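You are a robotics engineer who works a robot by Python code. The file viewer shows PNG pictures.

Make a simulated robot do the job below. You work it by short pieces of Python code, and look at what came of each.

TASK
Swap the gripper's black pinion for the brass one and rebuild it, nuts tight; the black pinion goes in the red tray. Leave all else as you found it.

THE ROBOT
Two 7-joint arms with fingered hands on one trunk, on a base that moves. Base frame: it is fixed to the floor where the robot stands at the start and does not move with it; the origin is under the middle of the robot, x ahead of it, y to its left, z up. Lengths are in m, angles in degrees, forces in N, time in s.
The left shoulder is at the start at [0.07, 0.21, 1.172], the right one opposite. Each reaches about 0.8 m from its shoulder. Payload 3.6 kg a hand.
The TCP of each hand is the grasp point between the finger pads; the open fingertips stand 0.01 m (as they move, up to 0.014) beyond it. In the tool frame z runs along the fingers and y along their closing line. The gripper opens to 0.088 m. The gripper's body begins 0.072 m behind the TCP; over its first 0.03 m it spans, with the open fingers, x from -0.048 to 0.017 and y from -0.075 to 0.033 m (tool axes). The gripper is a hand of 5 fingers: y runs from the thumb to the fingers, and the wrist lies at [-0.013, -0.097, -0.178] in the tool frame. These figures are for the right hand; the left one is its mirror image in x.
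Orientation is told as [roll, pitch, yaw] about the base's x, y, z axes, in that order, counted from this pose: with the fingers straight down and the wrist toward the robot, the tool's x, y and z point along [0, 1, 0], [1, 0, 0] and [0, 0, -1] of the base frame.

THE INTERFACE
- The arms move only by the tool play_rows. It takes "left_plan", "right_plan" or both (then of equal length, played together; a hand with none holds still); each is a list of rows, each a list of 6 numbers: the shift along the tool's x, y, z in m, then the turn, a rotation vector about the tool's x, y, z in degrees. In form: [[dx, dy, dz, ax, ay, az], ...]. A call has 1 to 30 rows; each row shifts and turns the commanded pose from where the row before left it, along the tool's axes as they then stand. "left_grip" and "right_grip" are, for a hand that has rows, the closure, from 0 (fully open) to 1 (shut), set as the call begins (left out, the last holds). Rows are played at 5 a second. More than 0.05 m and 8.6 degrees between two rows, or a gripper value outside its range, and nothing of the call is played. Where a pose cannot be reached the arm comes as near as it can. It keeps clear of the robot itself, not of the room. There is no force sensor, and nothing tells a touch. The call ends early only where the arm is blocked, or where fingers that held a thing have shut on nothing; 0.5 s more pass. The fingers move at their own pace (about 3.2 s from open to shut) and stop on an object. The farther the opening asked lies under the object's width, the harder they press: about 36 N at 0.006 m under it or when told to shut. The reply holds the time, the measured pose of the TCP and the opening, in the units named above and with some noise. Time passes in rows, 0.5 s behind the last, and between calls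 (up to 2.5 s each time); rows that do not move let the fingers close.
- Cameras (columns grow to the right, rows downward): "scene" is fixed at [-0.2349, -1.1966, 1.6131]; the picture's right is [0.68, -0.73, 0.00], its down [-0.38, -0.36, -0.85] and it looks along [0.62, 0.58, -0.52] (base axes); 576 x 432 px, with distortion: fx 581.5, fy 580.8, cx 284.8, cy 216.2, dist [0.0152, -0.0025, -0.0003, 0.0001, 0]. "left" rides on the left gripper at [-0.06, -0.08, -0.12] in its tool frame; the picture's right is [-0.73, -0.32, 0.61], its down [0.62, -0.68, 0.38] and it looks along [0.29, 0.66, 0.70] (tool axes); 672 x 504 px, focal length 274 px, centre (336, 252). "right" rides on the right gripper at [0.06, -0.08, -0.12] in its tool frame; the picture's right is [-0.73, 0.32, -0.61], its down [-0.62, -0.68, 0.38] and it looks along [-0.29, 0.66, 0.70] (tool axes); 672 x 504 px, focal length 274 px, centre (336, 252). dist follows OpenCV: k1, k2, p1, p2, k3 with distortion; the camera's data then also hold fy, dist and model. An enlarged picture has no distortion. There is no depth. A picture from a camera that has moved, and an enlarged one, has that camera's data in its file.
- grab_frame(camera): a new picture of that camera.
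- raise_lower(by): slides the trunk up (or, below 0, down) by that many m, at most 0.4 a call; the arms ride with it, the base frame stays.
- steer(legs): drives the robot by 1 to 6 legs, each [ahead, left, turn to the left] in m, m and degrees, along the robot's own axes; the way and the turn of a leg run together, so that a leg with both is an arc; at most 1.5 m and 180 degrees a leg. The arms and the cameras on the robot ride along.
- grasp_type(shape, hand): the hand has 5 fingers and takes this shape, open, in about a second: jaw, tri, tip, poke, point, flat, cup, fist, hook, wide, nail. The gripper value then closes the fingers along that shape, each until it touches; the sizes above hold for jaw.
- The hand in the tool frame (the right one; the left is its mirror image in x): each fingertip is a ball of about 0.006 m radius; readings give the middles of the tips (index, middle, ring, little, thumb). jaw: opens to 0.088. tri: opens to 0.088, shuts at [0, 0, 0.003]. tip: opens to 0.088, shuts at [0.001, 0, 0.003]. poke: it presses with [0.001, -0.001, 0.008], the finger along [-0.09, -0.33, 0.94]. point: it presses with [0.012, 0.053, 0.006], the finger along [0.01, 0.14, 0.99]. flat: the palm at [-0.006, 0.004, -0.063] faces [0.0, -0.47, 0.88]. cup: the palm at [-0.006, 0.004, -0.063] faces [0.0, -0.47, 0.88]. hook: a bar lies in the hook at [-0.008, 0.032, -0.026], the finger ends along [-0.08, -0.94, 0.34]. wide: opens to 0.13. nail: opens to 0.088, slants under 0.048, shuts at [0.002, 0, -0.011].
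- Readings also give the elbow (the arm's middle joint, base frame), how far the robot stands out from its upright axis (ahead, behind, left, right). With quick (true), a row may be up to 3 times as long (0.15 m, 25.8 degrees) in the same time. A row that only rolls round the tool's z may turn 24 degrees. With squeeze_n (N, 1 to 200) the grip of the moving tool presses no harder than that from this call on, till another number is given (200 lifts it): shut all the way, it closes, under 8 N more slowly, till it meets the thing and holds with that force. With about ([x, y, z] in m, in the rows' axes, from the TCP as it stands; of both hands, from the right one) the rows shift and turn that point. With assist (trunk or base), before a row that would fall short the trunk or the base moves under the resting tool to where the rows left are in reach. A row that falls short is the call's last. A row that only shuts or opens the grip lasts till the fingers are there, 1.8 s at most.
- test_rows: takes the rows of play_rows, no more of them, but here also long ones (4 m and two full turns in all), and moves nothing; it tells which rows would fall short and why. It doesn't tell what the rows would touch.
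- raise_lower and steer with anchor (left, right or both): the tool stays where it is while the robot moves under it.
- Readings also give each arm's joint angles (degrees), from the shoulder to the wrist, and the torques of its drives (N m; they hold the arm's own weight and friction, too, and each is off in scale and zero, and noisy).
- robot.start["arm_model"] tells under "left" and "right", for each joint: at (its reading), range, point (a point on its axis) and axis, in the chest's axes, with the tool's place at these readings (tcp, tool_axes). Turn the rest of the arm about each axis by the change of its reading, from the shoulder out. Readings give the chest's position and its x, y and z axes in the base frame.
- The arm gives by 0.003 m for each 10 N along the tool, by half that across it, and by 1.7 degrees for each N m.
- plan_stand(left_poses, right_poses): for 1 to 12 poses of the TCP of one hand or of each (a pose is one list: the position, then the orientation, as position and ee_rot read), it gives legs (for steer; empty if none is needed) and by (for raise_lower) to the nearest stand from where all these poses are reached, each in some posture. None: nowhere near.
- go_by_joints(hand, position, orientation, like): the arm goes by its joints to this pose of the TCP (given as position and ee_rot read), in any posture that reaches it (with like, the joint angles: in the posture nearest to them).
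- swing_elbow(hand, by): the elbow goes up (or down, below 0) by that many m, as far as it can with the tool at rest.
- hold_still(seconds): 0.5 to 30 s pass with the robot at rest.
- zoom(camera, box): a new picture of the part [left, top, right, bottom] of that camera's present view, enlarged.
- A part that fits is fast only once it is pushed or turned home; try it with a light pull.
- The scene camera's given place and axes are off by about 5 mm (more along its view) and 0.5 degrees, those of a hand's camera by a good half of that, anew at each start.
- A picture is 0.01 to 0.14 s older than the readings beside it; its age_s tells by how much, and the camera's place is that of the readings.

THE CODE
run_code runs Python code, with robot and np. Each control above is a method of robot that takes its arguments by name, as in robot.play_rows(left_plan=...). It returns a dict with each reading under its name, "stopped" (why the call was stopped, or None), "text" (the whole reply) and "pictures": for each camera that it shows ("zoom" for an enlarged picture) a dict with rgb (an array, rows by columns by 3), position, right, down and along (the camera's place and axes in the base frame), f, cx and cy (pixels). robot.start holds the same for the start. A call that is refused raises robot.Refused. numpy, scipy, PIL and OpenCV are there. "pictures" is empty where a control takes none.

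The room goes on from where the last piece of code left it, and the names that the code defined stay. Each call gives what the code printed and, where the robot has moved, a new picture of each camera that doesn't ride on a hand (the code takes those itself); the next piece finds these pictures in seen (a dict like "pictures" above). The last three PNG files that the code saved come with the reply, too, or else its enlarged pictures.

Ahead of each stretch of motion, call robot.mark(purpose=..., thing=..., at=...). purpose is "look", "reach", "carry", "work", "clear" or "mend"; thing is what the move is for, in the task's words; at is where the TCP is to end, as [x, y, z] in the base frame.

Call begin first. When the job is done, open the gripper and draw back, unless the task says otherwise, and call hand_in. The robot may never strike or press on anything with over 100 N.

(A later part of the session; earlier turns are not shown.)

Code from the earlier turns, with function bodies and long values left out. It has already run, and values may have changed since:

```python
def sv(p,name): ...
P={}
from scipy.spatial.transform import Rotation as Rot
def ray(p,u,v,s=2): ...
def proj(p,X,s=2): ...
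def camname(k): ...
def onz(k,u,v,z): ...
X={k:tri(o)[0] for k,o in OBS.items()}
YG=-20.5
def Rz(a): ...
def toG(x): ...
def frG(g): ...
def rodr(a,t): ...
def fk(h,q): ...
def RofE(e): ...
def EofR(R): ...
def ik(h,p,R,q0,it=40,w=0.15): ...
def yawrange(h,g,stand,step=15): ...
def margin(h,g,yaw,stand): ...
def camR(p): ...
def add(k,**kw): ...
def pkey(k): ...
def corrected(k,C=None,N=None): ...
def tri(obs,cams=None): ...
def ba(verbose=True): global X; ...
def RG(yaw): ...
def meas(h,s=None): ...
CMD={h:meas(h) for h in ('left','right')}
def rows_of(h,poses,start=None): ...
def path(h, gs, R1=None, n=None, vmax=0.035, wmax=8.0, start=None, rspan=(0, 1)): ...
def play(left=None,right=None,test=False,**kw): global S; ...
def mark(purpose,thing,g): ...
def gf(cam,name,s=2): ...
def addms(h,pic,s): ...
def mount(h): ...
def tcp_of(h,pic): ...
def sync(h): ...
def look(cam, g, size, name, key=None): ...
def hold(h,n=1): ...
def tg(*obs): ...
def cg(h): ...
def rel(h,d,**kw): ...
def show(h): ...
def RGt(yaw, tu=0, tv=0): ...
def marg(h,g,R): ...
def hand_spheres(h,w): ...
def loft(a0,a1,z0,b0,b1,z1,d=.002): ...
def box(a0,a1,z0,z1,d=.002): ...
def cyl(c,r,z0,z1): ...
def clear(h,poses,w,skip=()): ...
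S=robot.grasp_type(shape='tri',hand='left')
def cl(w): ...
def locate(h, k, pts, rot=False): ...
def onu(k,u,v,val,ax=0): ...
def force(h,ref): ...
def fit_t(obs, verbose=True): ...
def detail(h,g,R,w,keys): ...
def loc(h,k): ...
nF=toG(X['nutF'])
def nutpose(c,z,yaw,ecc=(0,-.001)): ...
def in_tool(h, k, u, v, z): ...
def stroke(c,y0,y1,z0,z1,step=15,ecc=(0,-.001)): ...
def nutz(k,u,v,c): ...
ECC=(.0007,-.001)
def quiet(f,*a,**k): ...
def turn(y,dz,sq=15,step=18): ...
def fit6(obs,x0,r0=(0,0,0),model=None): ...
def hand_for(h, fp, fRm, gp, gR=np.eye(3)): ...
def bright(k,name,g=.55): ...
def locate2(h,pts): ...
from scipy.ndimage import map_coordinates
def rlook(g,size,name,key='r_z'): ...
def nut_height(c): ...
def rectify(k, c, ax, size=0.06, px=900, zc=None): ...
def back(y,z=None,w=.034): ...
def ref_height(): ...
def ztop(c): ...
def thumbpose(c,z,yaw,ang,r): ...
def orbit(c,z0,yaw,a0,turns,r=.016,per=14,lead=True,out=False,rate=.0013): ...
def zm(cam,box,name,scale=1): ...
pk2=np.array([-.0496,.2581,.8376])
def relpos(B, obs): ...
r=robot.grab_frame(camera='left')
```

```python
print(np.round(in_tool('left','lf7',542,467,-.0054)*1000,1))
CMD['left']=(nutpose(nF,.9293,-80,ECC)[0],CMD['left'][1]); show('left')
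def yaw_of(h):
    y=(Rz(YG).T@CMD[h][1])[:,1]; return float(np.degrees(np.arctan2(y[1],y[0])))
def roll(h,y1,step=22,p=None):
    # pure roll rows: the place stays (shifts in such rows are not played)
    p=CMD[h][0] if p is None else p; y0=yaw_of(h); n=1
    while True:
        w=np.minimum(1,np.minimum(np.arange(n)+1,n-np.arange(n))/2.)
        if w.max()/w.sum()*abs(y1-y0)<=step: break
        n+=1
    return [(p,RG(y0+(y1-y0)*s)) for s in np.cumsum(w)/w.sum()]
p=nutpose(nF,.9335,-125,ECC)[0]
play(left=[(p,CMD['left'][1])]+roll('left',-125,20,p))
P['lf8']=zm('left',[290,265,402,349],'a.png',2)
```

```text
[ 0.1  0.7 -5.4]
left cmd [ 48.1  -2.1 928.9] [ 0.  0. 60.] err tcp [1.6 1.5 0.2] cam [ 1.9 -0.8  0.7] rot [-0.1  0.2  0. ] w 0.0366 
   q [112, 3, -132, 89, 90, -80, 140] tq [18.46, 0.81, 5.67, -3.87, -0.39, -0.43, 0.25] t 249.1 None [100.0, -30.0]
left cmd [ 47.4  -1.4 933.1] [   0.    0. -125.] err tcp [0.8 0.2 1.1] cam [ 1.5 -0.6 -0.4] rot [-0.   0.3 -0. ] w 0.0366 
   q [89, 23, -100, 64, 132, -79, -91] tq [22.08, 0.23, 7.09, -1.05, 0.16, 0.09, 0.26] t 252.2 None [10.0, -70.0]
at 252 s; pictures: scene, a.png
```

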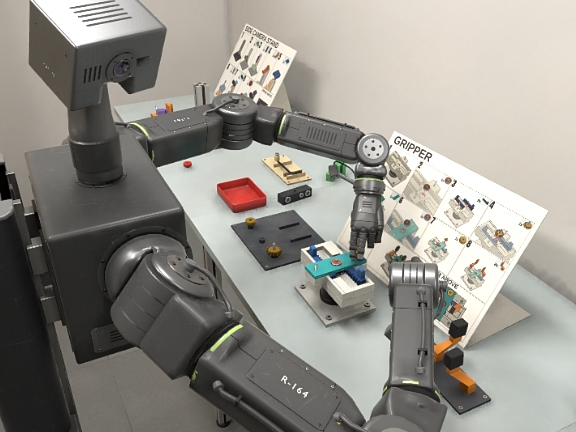

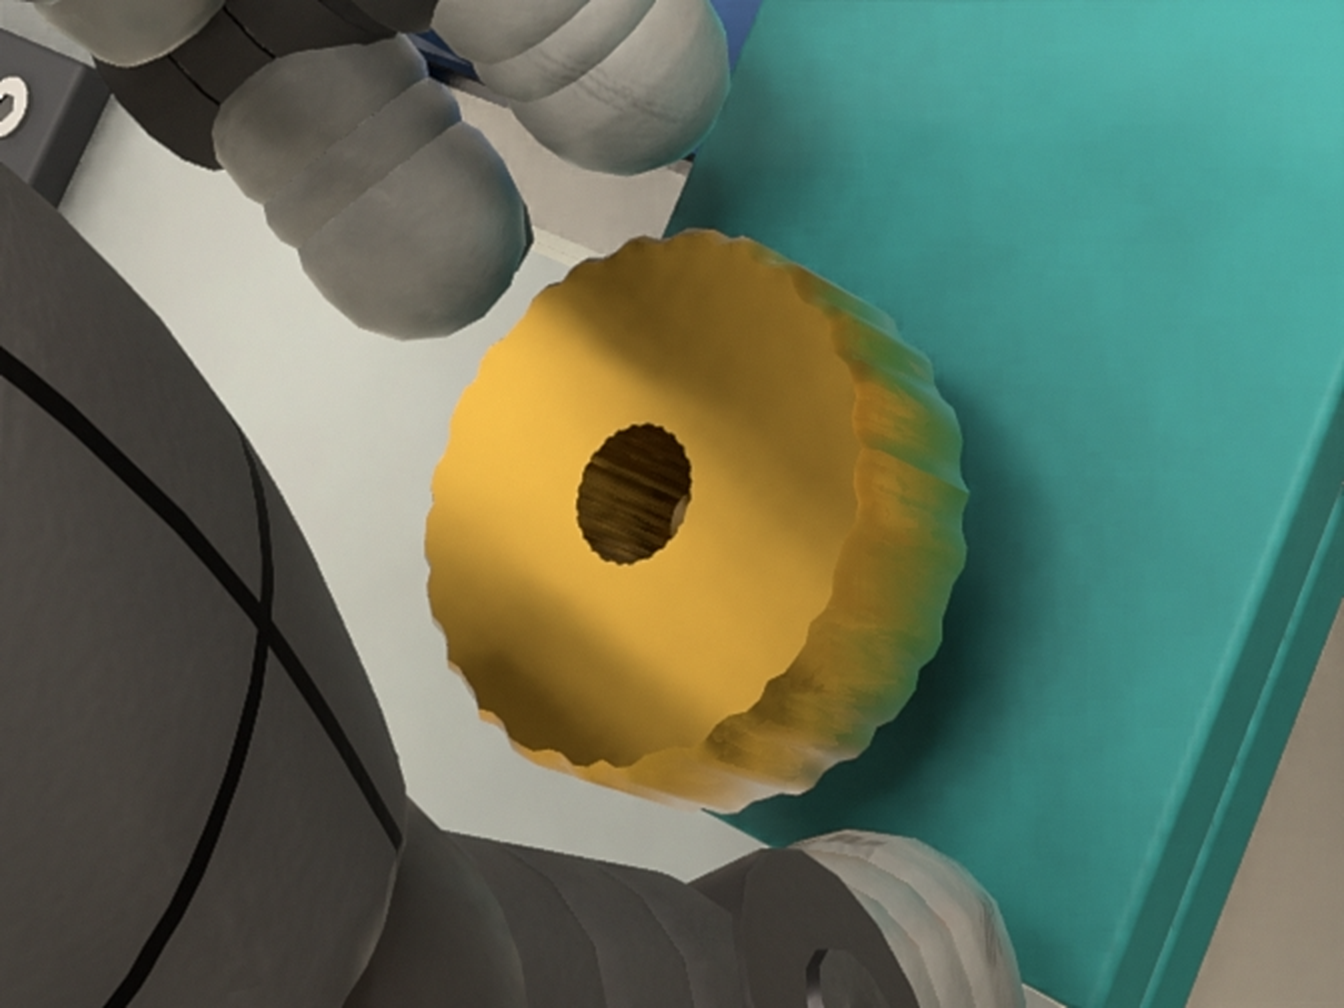

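```python
for z in (-.002,-.001): print(np.round(in_tool('left','lf8',634,494,z)*1000,1))
P['l35']=gf('left','a.png')
import cv2
def match(k0,k1,pts,r=14,s=25):
    # finds the pixels (2x display coords) of picture k0 again in picture k1
    a=cv2.resize(P[k0]['rgb'],None,fx=4,fy=4,interpolation=cv2.INTER_CUBIC); b=cv2.resize(P[k1]['rgb'],None,fx=4,fy=4,interpolation=cv2.INTER_CUBIC); out=[]
    for u,v in pts:
        x,y=int(round(2*u)),int(round(2*v)); R=2*r;Q=2*(r+s)
        x0,y0=max(0,x-Q),max(0,y-Q)
        m=cv2.matchTemplate(b[y0:y+Q,x0:x+Q],a[y-R:y+R,x-R:x+R],cv2.TM_CCOEFF_NORMED); _,sc,_,(i,j)=cv2.minMaxLoc(m)
        out.append(((x0+i+R)/2,(y0+j+R)/2,round(sc,2)))
    return out
L=[('cov_nl',907,307),('cov_nr',792,313),('h_nl',1171,409),('h_nr',654,379),('h_fl',1075,738),('shaft',762,467)]
m=match('l32','l35',[(u,v) for _,u,v in L]); print(m)
e=locate('left','l35',[(X[n],a,b) for (n,_,_),(a,b,s) in zip(L,m)])
for k in ('lf0','l32','lf1','lf8','l35'):
    p,R=tcp_of('left',P[k]); print(k,np.round(toG(p)*1000,1),np.round(np.degrees(Rot.from_matrix(R@RG(-125).T).as_rotvec())@Rz(YG),2))
print(match('l32','l35',[(430,135),(540,75),(1180,60),(60,455),(1020,232)]))
```

```text
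[-2.  -1.3 -2. ]
[-1.5 -0.7 -1. ]
[(911.5, 313.5, 1.0), (798.5, 320.0, 1.0), (1170.0, 417.5, 0.99), (662.5, 384.0, 0.97), (1077.5, 735.5, 0.99), (772.5, 471.5, 0.99)]
seen err [ 1.8 -1.2  0.5] res [1.04 0.39 0.2  0.73 1.03 1.04]
lf0 [ 47.5  -2.8 928.2] [-0.09  0.03  0.06]
l32 [ 47.5  -2.8 928.2] [-0.09  0.03  0.06]
lf1 [ 47.9  -1.8 929.2] [-0.02 -0.02 -0.04]
lf8 [ 49.   -2.  932.7] [-0.07  0.26  0.07]
l35 [ 49.   -2.  932.7] [-0.07  0.26  0.07]
[(431.5, 137.5, 1.0), (541.0, 78.0, 0.99), (1178.0, 63.0, 0.99), (59.5, 455.0, 0.96), (1020.0, 241.0, 0.99)]
at 252 s; pictures: a.png
```

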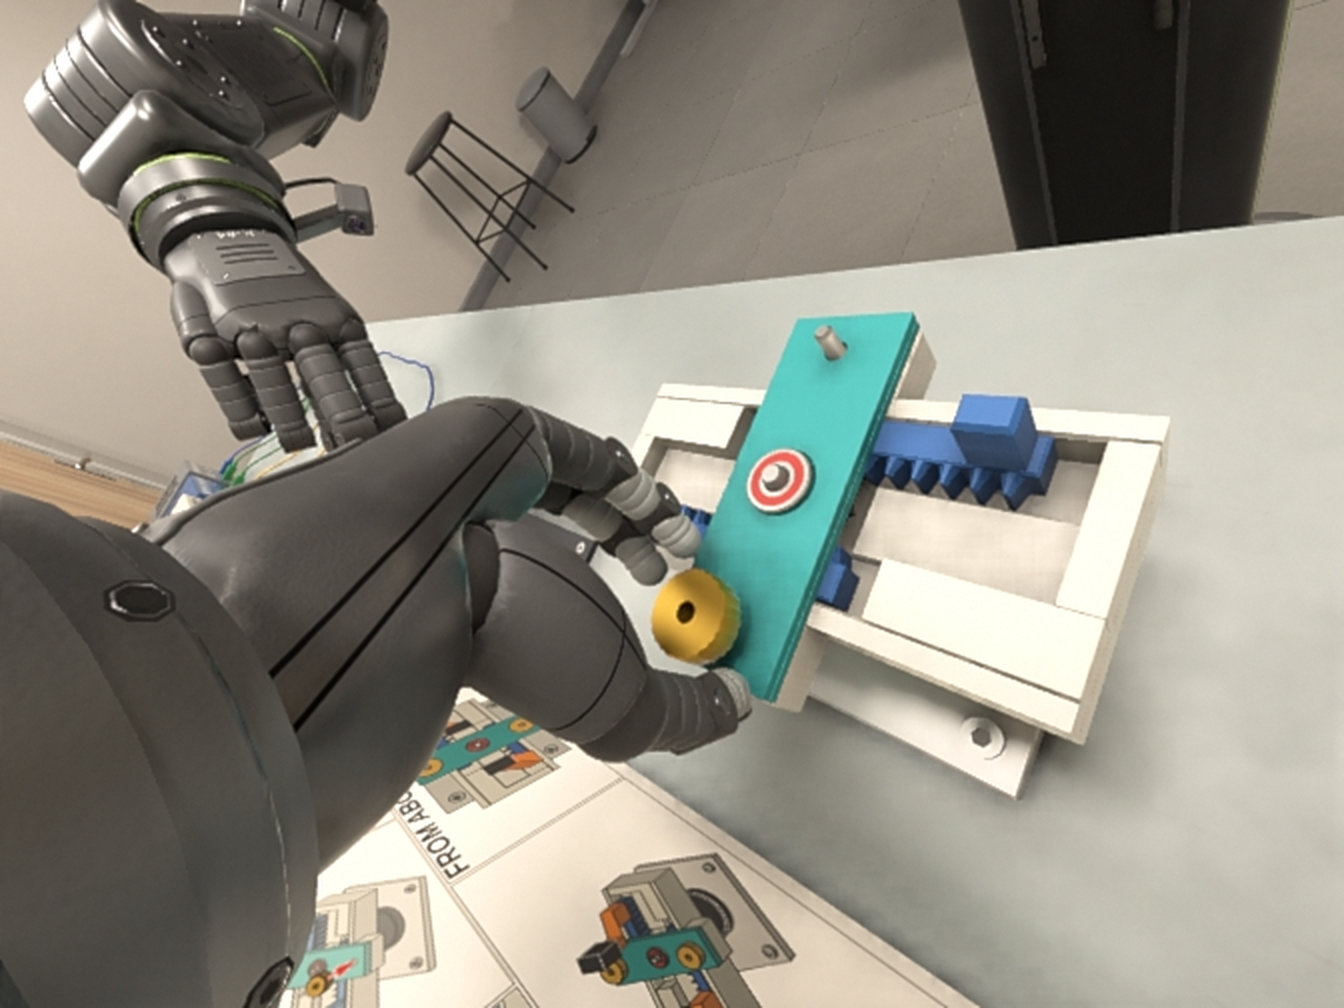

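```python
CMD['left']=(CMD['left'][0]+Rz(YG)@np.array([.0018,-.0005,.0001]), Rot.from_rotvec(Rz(YG)@np.radians([0,.22,0])).as_matrix()@CMD['left'][1])
ECC=(.0012,-.0007); EL=np.array([-.001,-.0006,.0004])
mark('work','far nut',[nF[0],nF[1],.934])
play(left=[nutpose(nF,.9335,-125,ECC)]*6,left_grip=1.0,squeeze_n=5)
P['lf9']=zm('left',[290,265,402,349],'a.png',2)
```

```text
left cmd [ 47.7  -1.  933.1] [   0.    0. -125.] err tcp [0.5 0.3 0. ] cam [ 0.8 -0.3  1.1] rot [-0.2 -0.1 -0. ] w 0.0212 
   q [89, 24, -100, 65, 131, -78, -91] tq [22.05, 0.02, 8.03, -1.42, 0.22, 0.11, 0.24] t 253.8 None [10.0, -70.0]
at 254 s; pictures: scene, a.png
```

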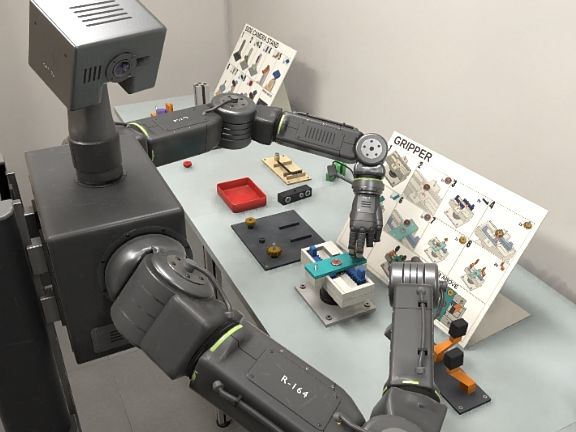

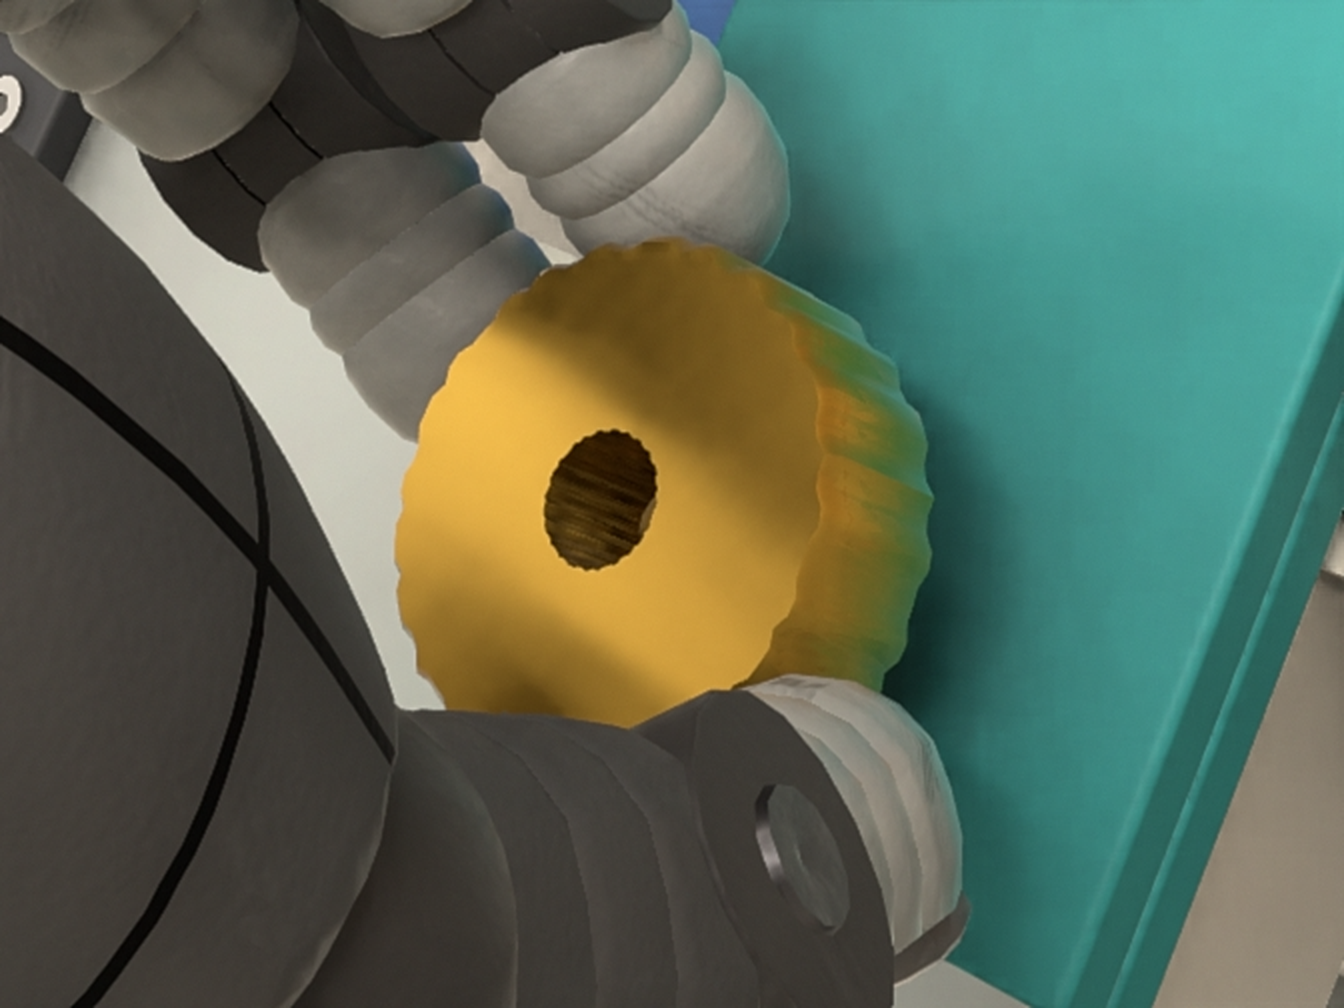

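```python
pl=stroke(nF,-125,60,.9335,.9342,8.4,ECC); print(len(pl))
play(left=pl)
P['lf10']=zm('left',[290,265,402,349],'a.png',2)
rlook(np.array([nF[0],nF[1],.928]),.08,'b.png')
```

```text
24
left cmd [ 50.5  -1.1 933.8] [ 0.  0. 60.] err tcp [-1.6  0.1  0.9] cam [-1.4 -0.5 -0.2] rot [ 0.1 -0.2 -0.2] w 0.0203 
   q [113, 3, -131, 90, 90, -80, 140] tq [19.66, 1.19, 6.56, -4.73, -0.85, -0.08, 0.33] t 259.1 None [100.0, -30.0]
at 259 s; pictures: scene, a.png, b.png
```

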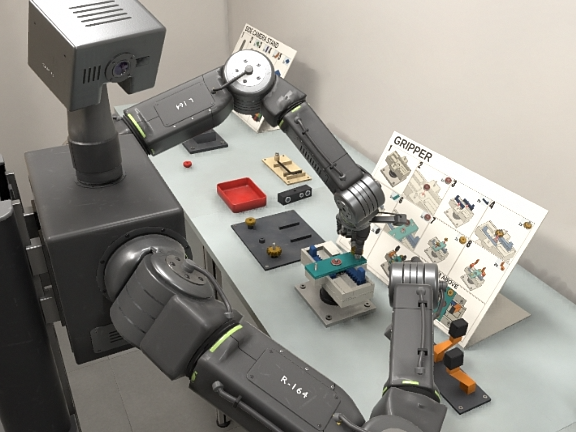

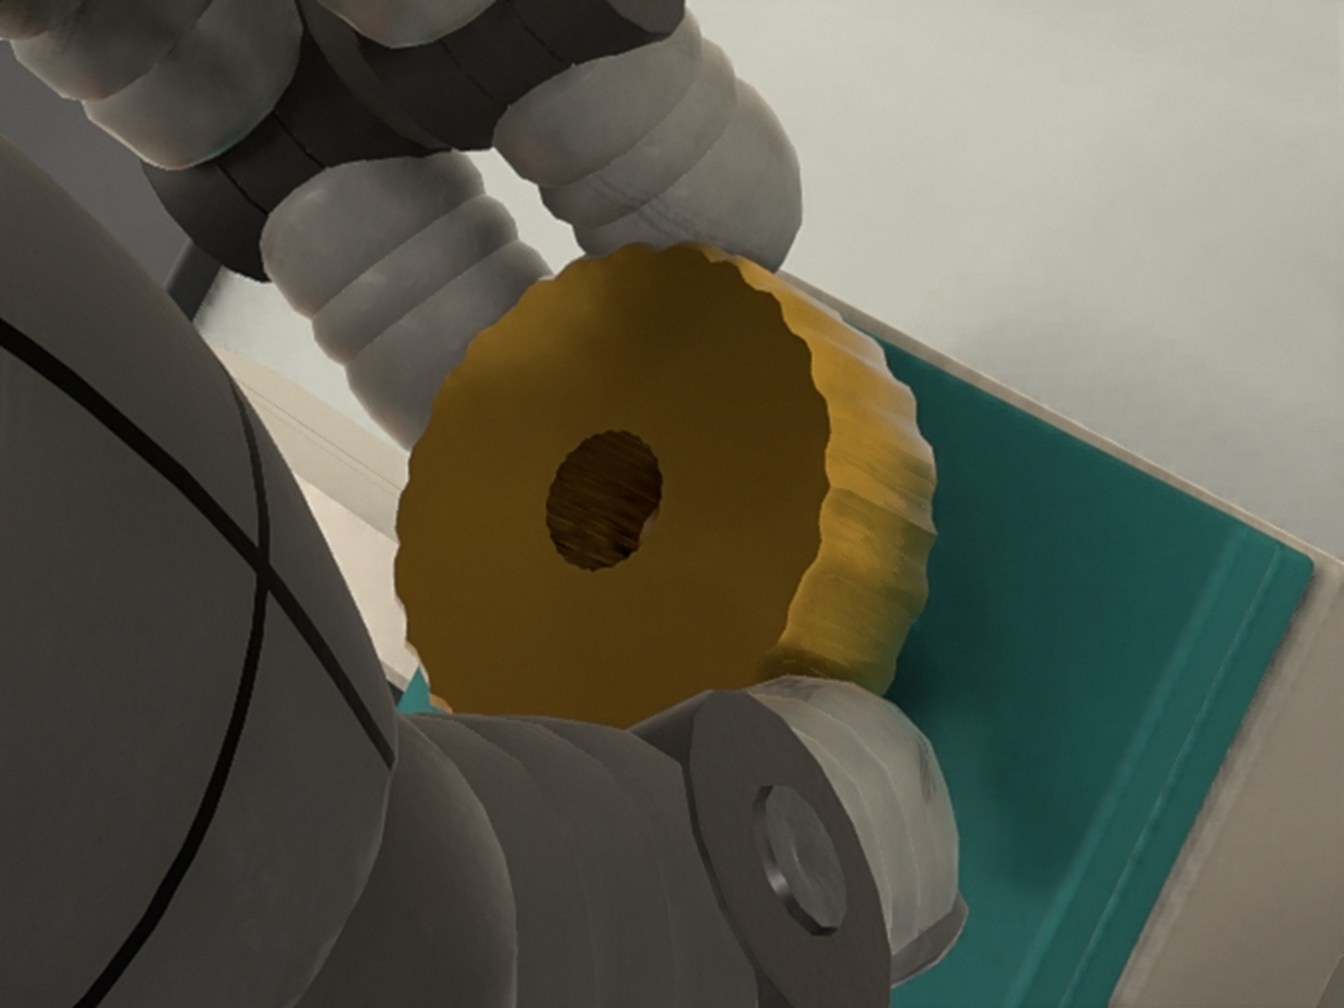

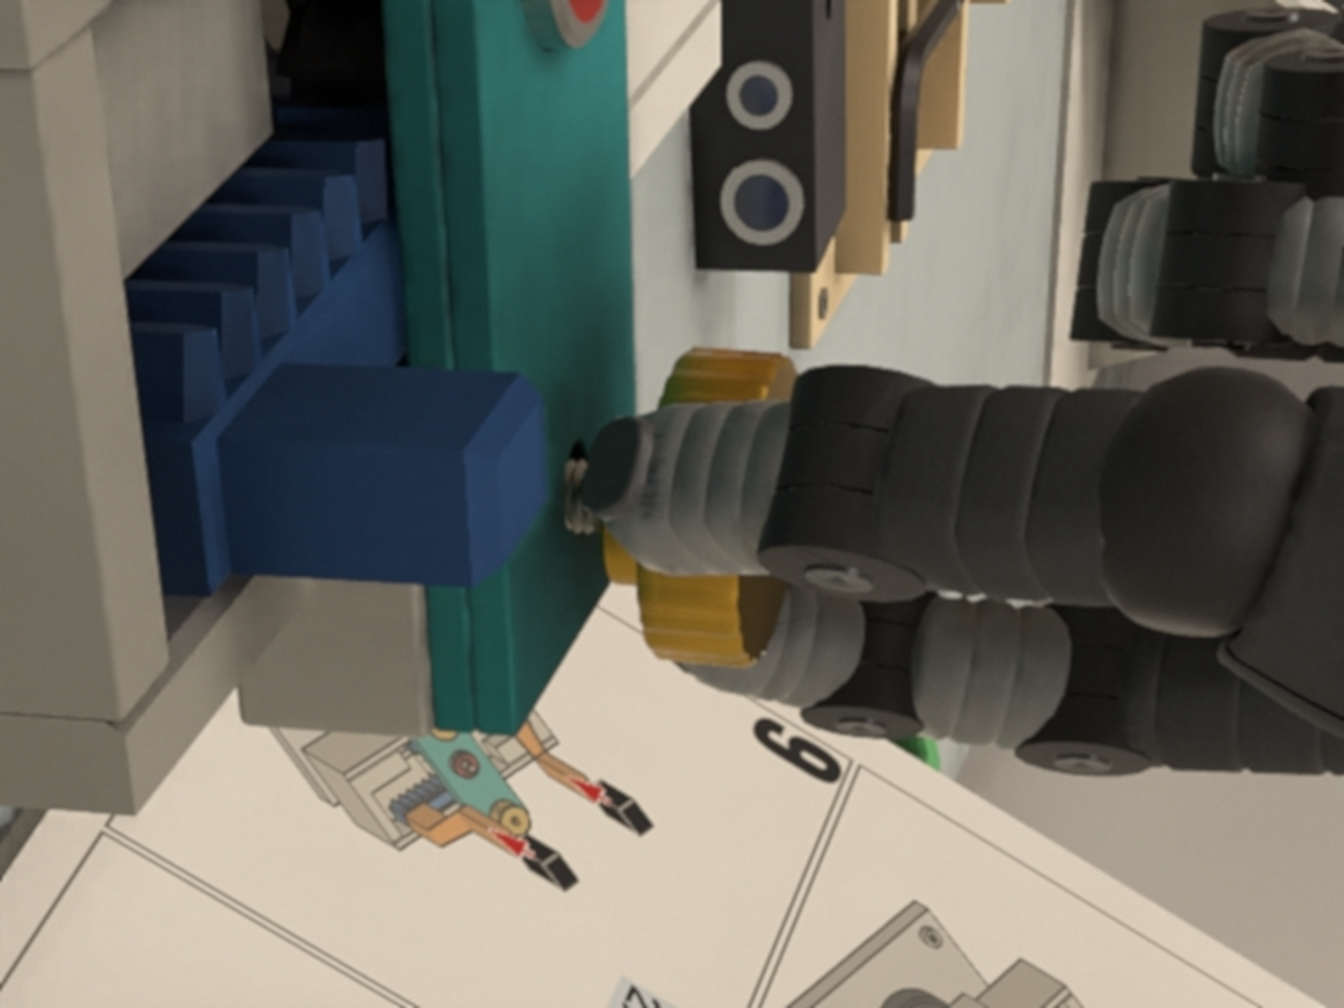

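```python
mark('carry','far nut',[-.048,.2576,.8475])
g=cg('left')
play(left=[(frG(g+np.array([-.0002,0,d])),CMD['left'][1]) for d in (.001,.0025)])
P['lf11']=zm('left',[290,265,402,349],'a.png',2)
```

```text
left cmd [ 50.3  -1.1 936.3] [ 0.  0. 60.] err tcp [-0.1  1.   0. ] cam [-0.8 -1.  -0.5] rot [ 0.  -0.2 -0.2] w 0.0202 
   q [113, 4, -131, 90, 90, -80, 140] tq [21.03, 1.93, 5.93, -4.37, -0.67, -0.33, 0.28] t 260.0 None [100.0, -30.0]
at 260 s; pictures: scene, a.png
```

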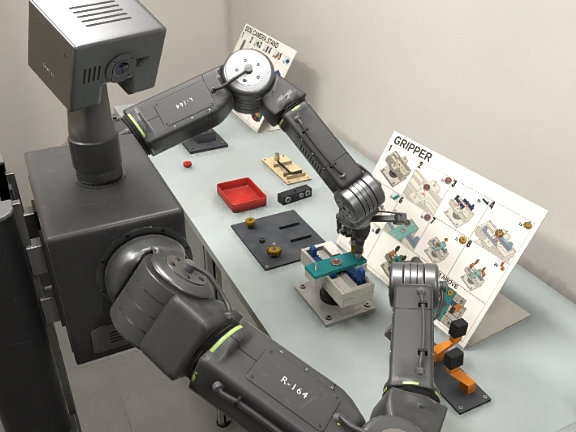

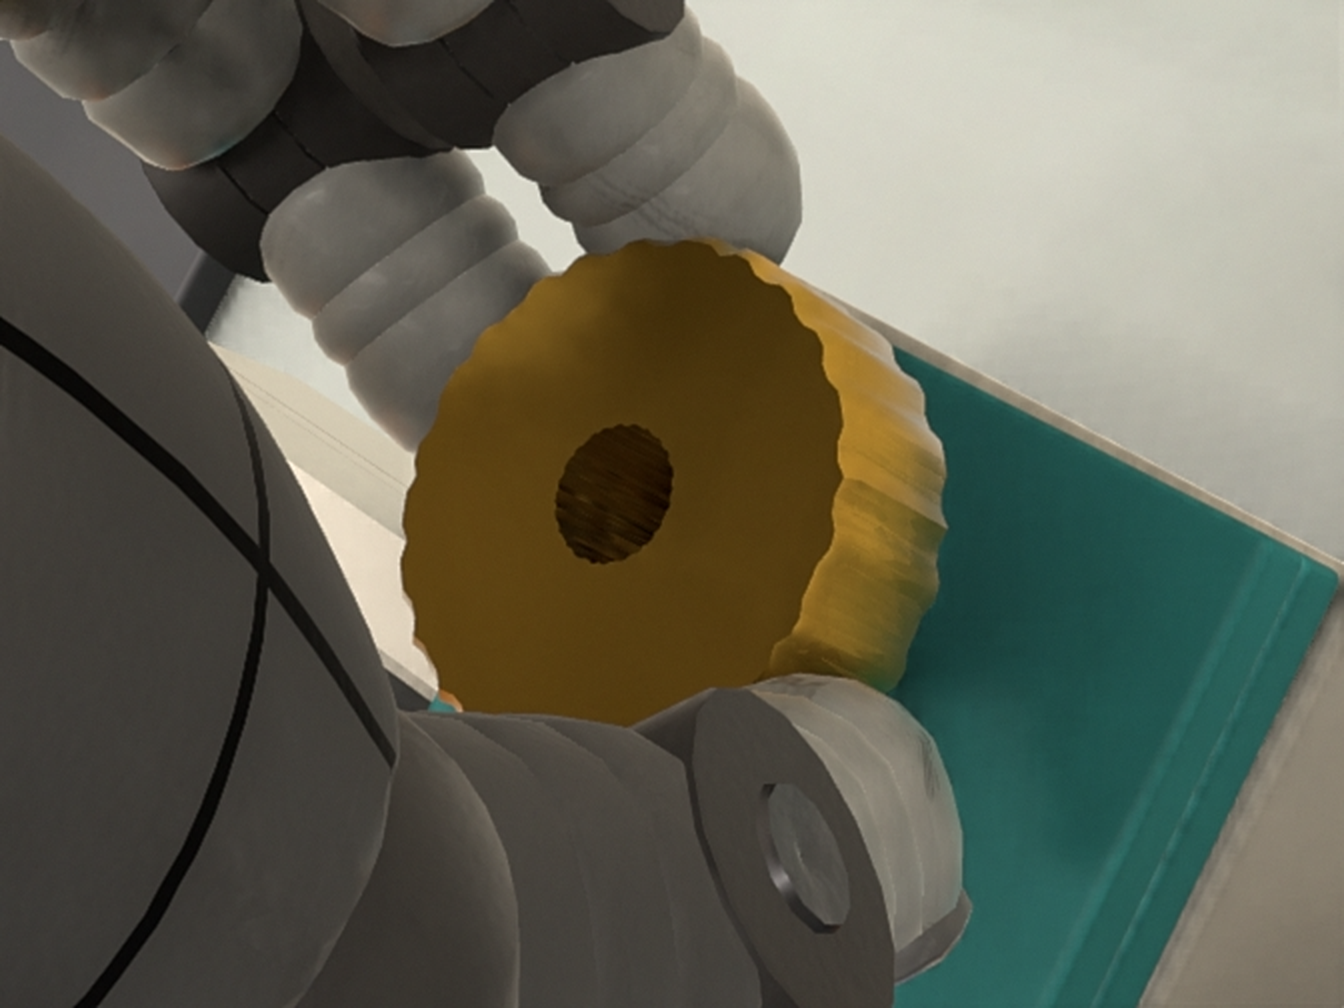

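```python
g=cg('left')
play(left=[(frG(g+np.array([.0005,0,d])),CMD['left'][1]) for d in (.002,.005,.009,.013)])
P['lf12']=zm('left',[290,265,402,349],'a.png',2)
rlook(np.array([nF[0],nF[1],.936]),.08,'b.png')
```

```text
left cmd [ 50.8  -1.1 949.3] [ 0.  0. 60.] err tcp [-0.7  0.9 -1.5] cam [ 0.8  0.3 -0.5] rot [-0.  -0.1 -0.2] w 0.0203 
   q [117, 2, -134, 90, 94, -78, 139] tq [19.92, 1.94, 5.54, -4.19, -0.43, -0.46, 0.23] t 261.2 None [90.0, -30.0]
at 261 s; pictures: scene, a.png, b.png
```

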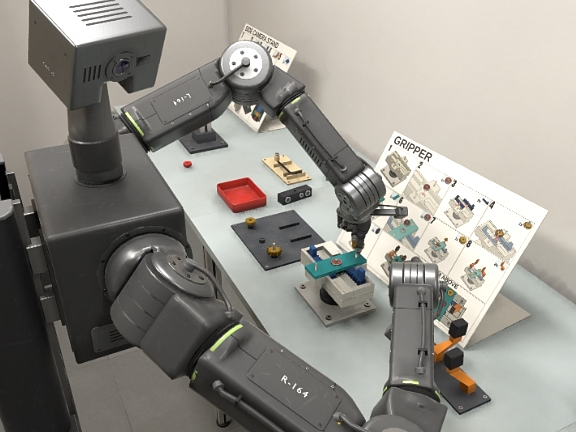

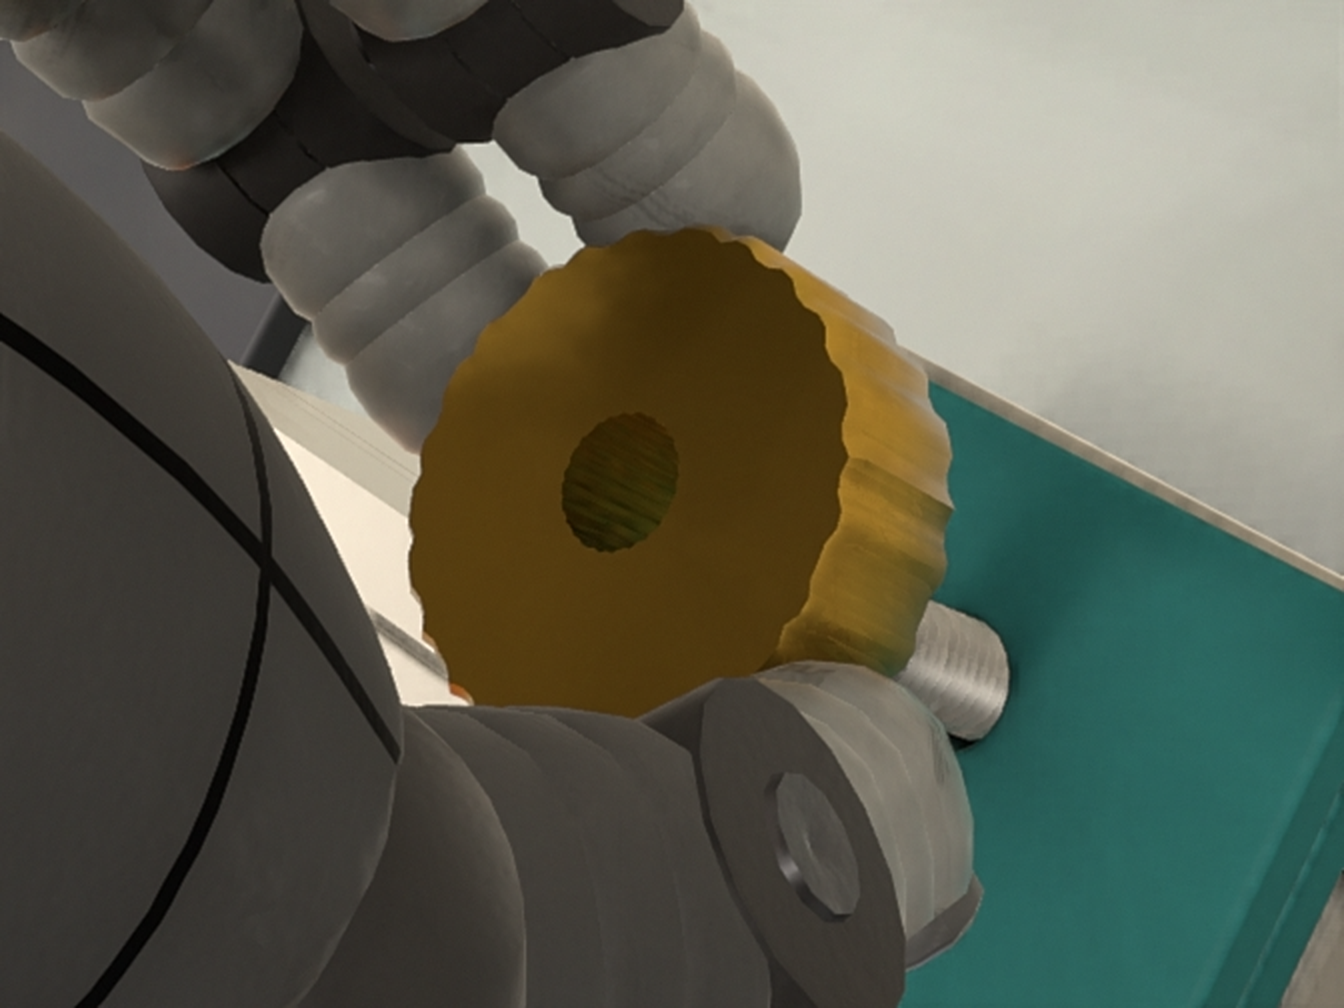

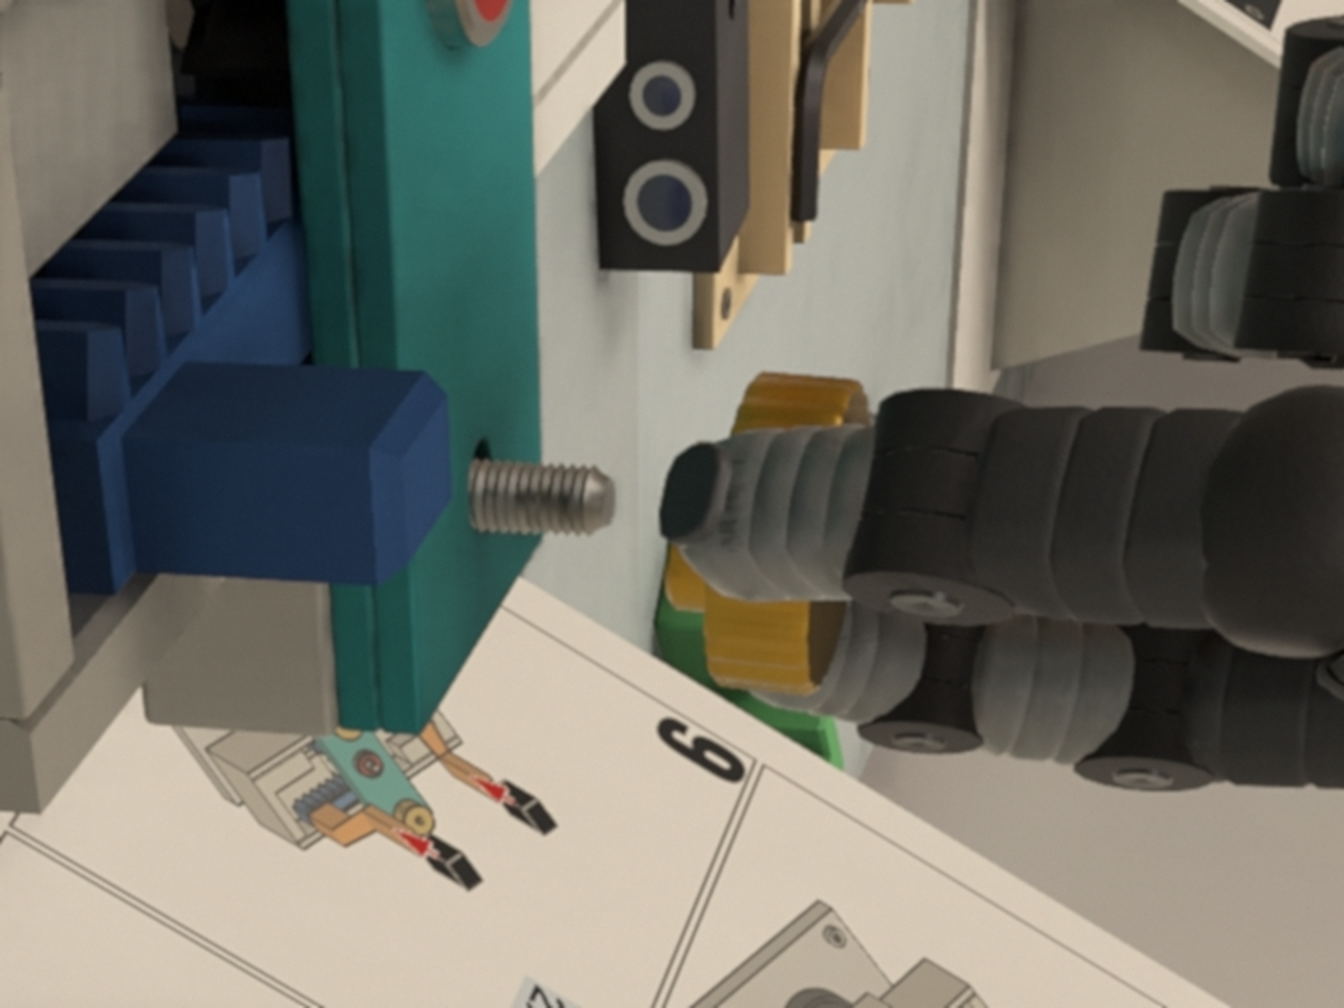

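```python
P['lf13']=zm('left',[290,265,402,349],'a.png',2)
m=match('lf12','lf13',[(620,482)],r=80,s=30); print(m)
if abs(m[0][0]-620)+abs(m[0][1]-482)<6:
    g=cg('left')
    pl=path('left',[g+[0,.01,.018],[.0,.13,.968],[-.048,.257,.94],[-.049,.2585,.868]],RG(-10),vmax=.032,rspan=(0,.85))
    print(len(pl)); clear('left',pl,.02,skip=('nutN','nutF','fL','fR'))
    play(left=pl)
    P['l36']=gf('left','a.png')
    look('left',pk2+[0,0,.012],.07,'b.png','l37')
    look('scene',pk2+[0,0,.012],.2,'c.png')
```

```text
[(620.0, 482.0, 0.99)]
13
31:cover/thumb0 38:cover/thumb0 45:tenons/thumb0 38:tenons/thumb0 48:tenons/thumb0 63:house/thumb0 83:house/thumb0 104:house/index0 109:table/index0 91:table/middle0 66:table/middle0 43:table/middle0 31:table/middle0
left cmd [-49.  258.5 868. ] [  0.   0. -10.] err tcp [ 1.1  1.3 -0.8] cam [ 2.1  0.4 -1.1] rot [-0.1  0.2 -0. ] w 0.0183 
   q [99, 84, -125, 123, 45, -39, 51] tq [8.61, -2.1, 7.99, -0.21, -0.39, 0.31, 0.24] t 264.8 None [10.0, -110.0]
at 265 s; pictures: scene, a.png, b.png, c.png
```

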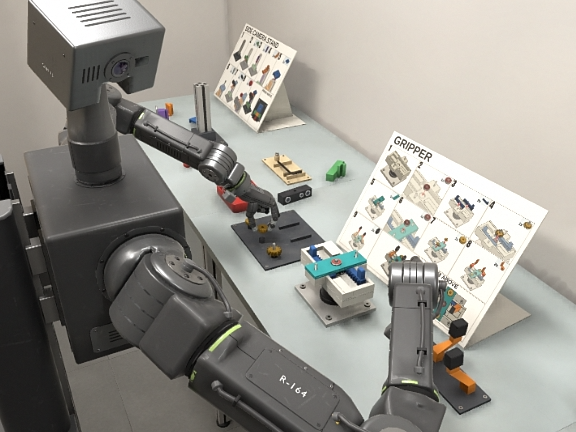

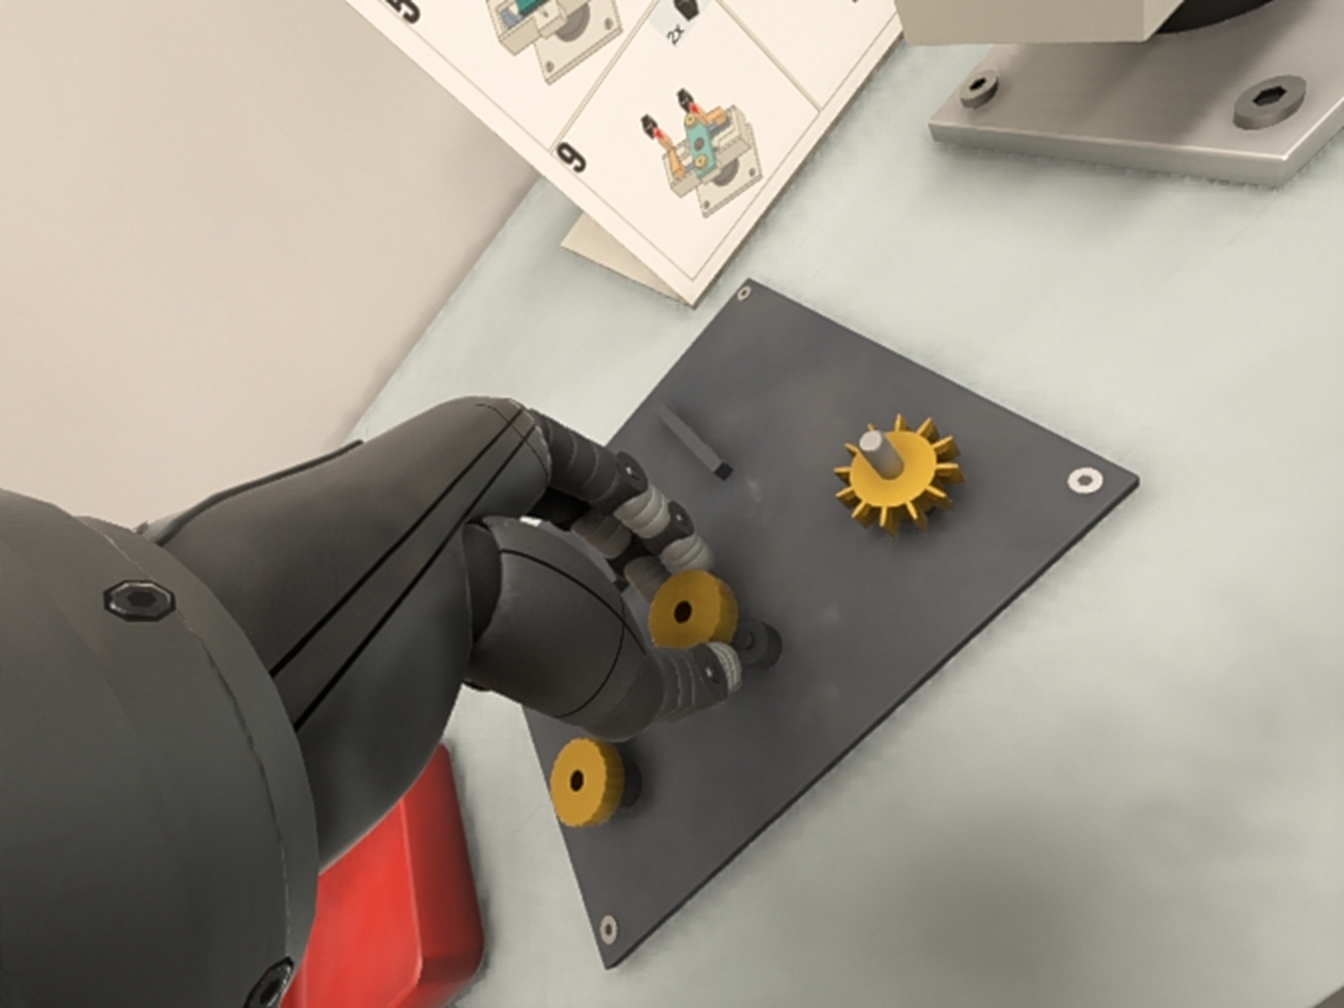

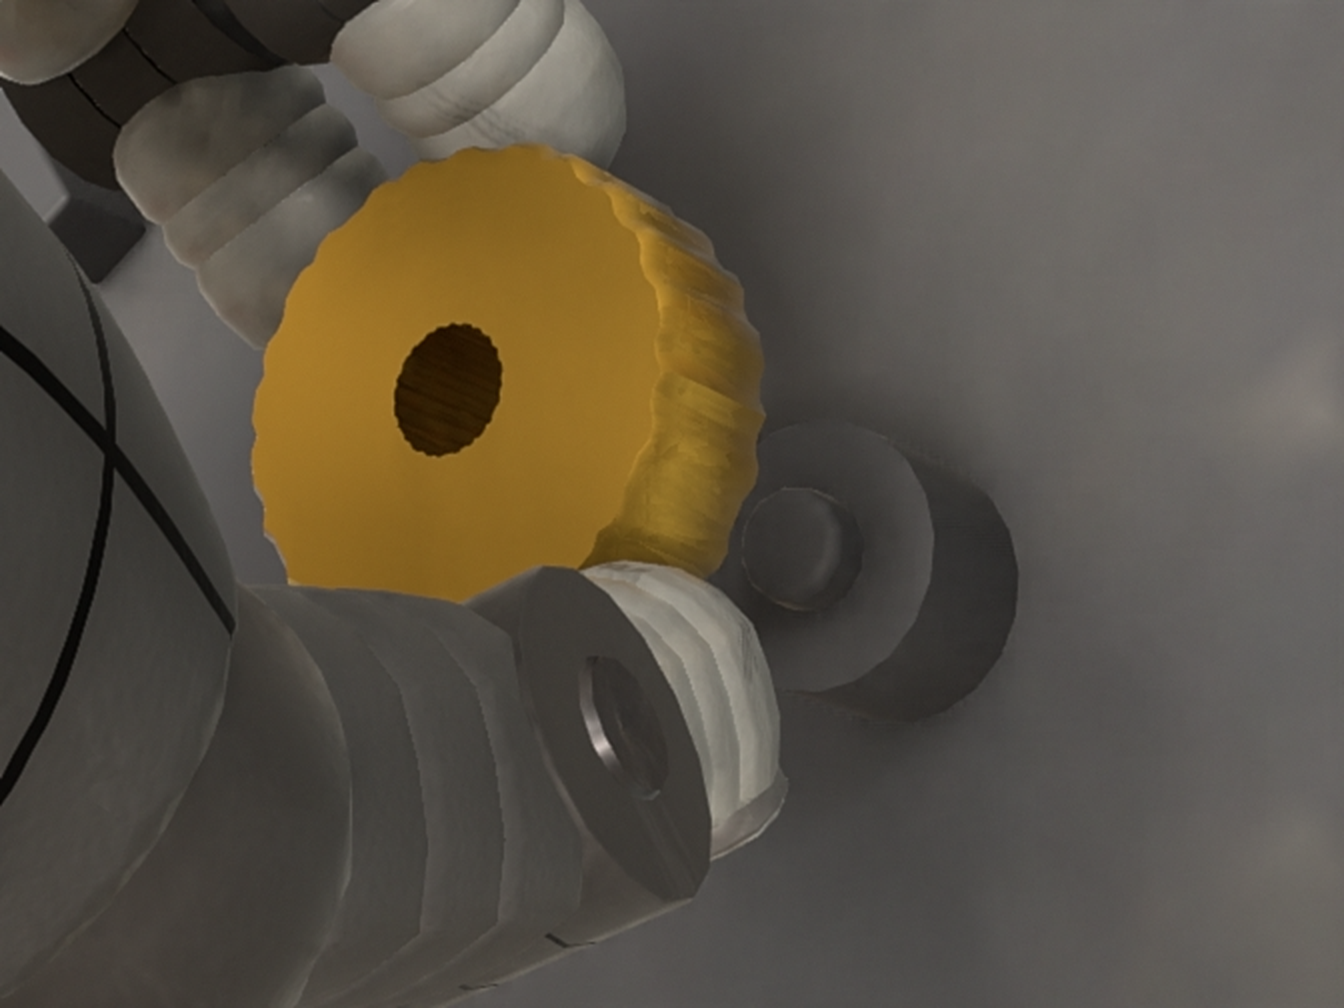

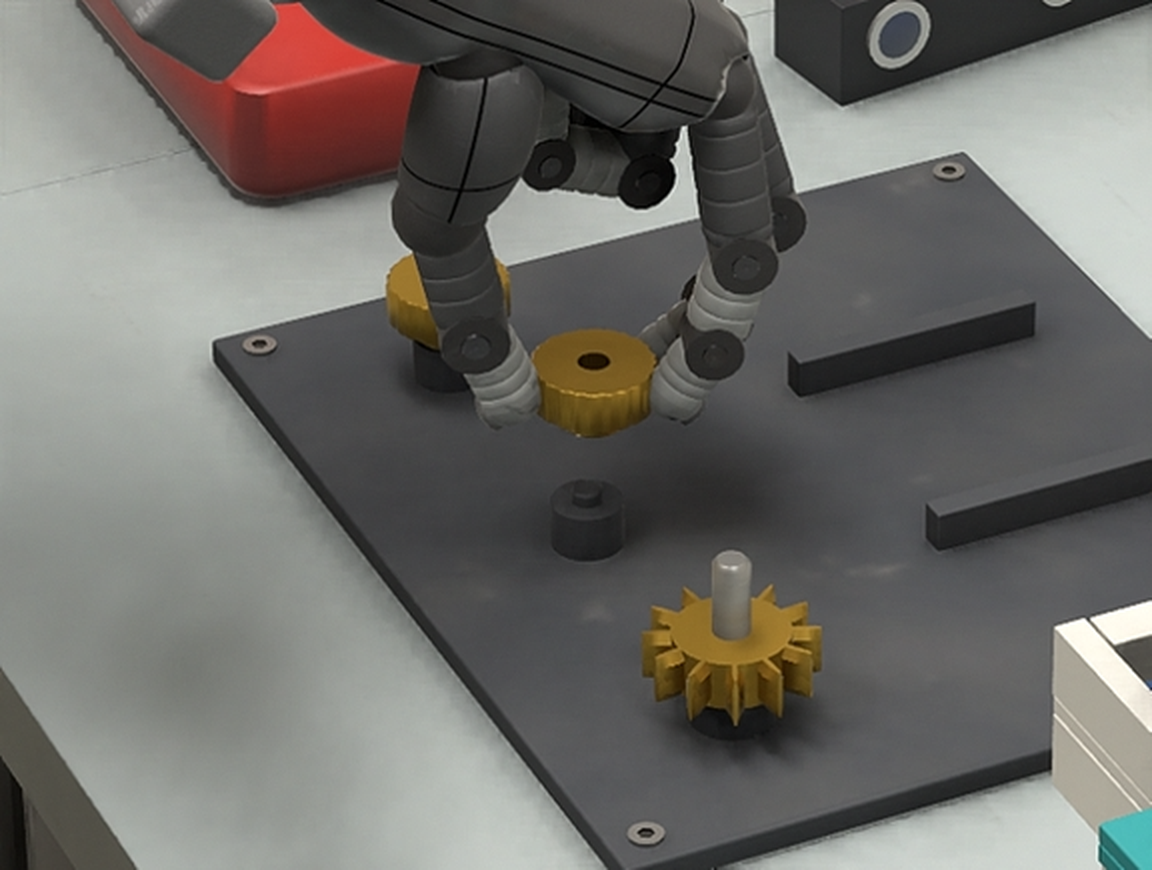

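```python
from scipy.optimize import least_squares
def hole_fit(k,u,v):
    # fits the nut's dark bore; gives its pixel centre and the nut's axis in tool axes
    im=P[k]['rgb'][...,0].astype(np.float32); im=cv2.resize(im,None,fx=2,fy=2,interpolation=cv2.INTER_CUBIC); im=cv2.GaussianBlur(im,(0,0),1.5); pts=[]
    for a in np.radians(np.arange(0,360,4)):
        rr=np.arange(35,90,.25); y=map_coordinates(im,[v+rr*np.sin(a)-.5,u+rr*np.cos(a)-.5],order=1); i=np.argmax(np.gradient(cv2.GaussianBlur(y[None],(0,0),4)[0]))
        pts.append((u+rr[i]*np.cos(a),v+rr[i]*np.sin(a)))
    p,R=tcp_of('left',P[k]); c=corrected(k,N={}); o=R.T@(c['position']-p); D=np.array([R.T@ray(c,*q)[1] for q in pts])
    def f(x):
        n=np.array([x[2],x[3],1]); c0=np.array([x[0],x[1],-.0015]); q=o+D*(((c0-o)@n)/(D@n))[:,None]; return (np.linalg.norm(q-c0,axis=1)-x[4])*1000
    s=least_squares(f,[0,0,0,0,.003],loss='cauchy',f_scale=.05,x_scale=[.001,.001,.1,.1,.001]).x
    print(k,'centre',np.round(s[:2]*1000,2),'axis lean',np.round(np.degrees(s[2:4]),1),'r',round(s[4]*1000,2),'px',np.round(np.mean(pts,0),1)); return s
for k,u,v in (('lf8',634,494),('lf7',542,467),('ln1',596,519),('ln2',593,520),('ln3',582,540),('lf12',620,482),('l37',448,390)): hole_fit(k,u,v)
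r=relpos(pk2,[('l37',(448,390),(788,543)),('s_z',(593,360),(587,487))])
e=locate('left','l36',[(X['mat_nl'],608,930),(X['mat_nr'],1085,480),(X['mat_fr'],744,292),(X['bp_top'],871,441)])
```

```text
lf8 centre [-1.78 -0.95] axis lean [0.4 0.1] r 3.24 px [634.2 494.1]
lf7 centre [2.19 3.38] axis lean [-0.5 -0.1] r 3.39 px [541.3 467. ]
ln1 centre [ 0.53 -0.78] axis lean [-0.7 -0.6] r 3.26 px [596.3 519.3]
ln2 centre [ 0.71 -0.72] axis lean [ 3.4 -0.5] r 3.26 px [593.1 520.3]
ln3 centre [ 1.65 -1.19] axis lean [ 0.3 -0.3] r 3.27 px [581.9 540.1]
lf12 centre [-1.35  0.02] axis lean [ 2.3 -0.7] r 3.27 px [620.2 482.3]
l37 centre [-1.02 -0.32] axis lean [-0.1 -1.1] r 3.25 px [448.1 390. ]
rel [ 2.01  0.39 29.65] res [0.1 0.1]
seen err [ 1.5  0.8 -1.2] res [0.37 0.22 0.15 0.05]
at 265 s; pictures: none, as the robot has not moved
```

```python
def resync(h,e,rot=(0,0,0)):
    CMD[h]=(CMD[h][0]+Rz(YG)@np.array(e), Rot.from_rotvec(Rz(YG)@np.radians(rot)).as_matrix()@CMD[h][1])
resync('left',[.0015,.0008,-.0012]); EL=np.zeros(3)
g=cg('left')+np.array([-.0018,-.0004,0])
play(left=[(frG(g-np.array([0,0,d])),CMD['left'][1]) for d in (.003,.008,.012,.015,.017,.0183)])
P['lf14']=zm('left',[290,265,402,349],'a.png',2)
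look('scene',pk2+[0,0,.012],.2,'c.png')
```

```text
left cmd [-49.3 258.9 848.5] [  0.   0. -10.] err tcp [ 0.  -1.8  0.1] cam [-0.3 -0.8  1.4] rot [-0.   0.2 -0.1] w 0.0182 
   q [96, 82, -126, 122, 41, -37, 55] tq [7.87, -0.96, 7.6, 0.73, -0.41, 0.53, 0.27] t 266.5 None [10.0, -120.0]
at 266 s; pictures: scene, a.png, c.png
```

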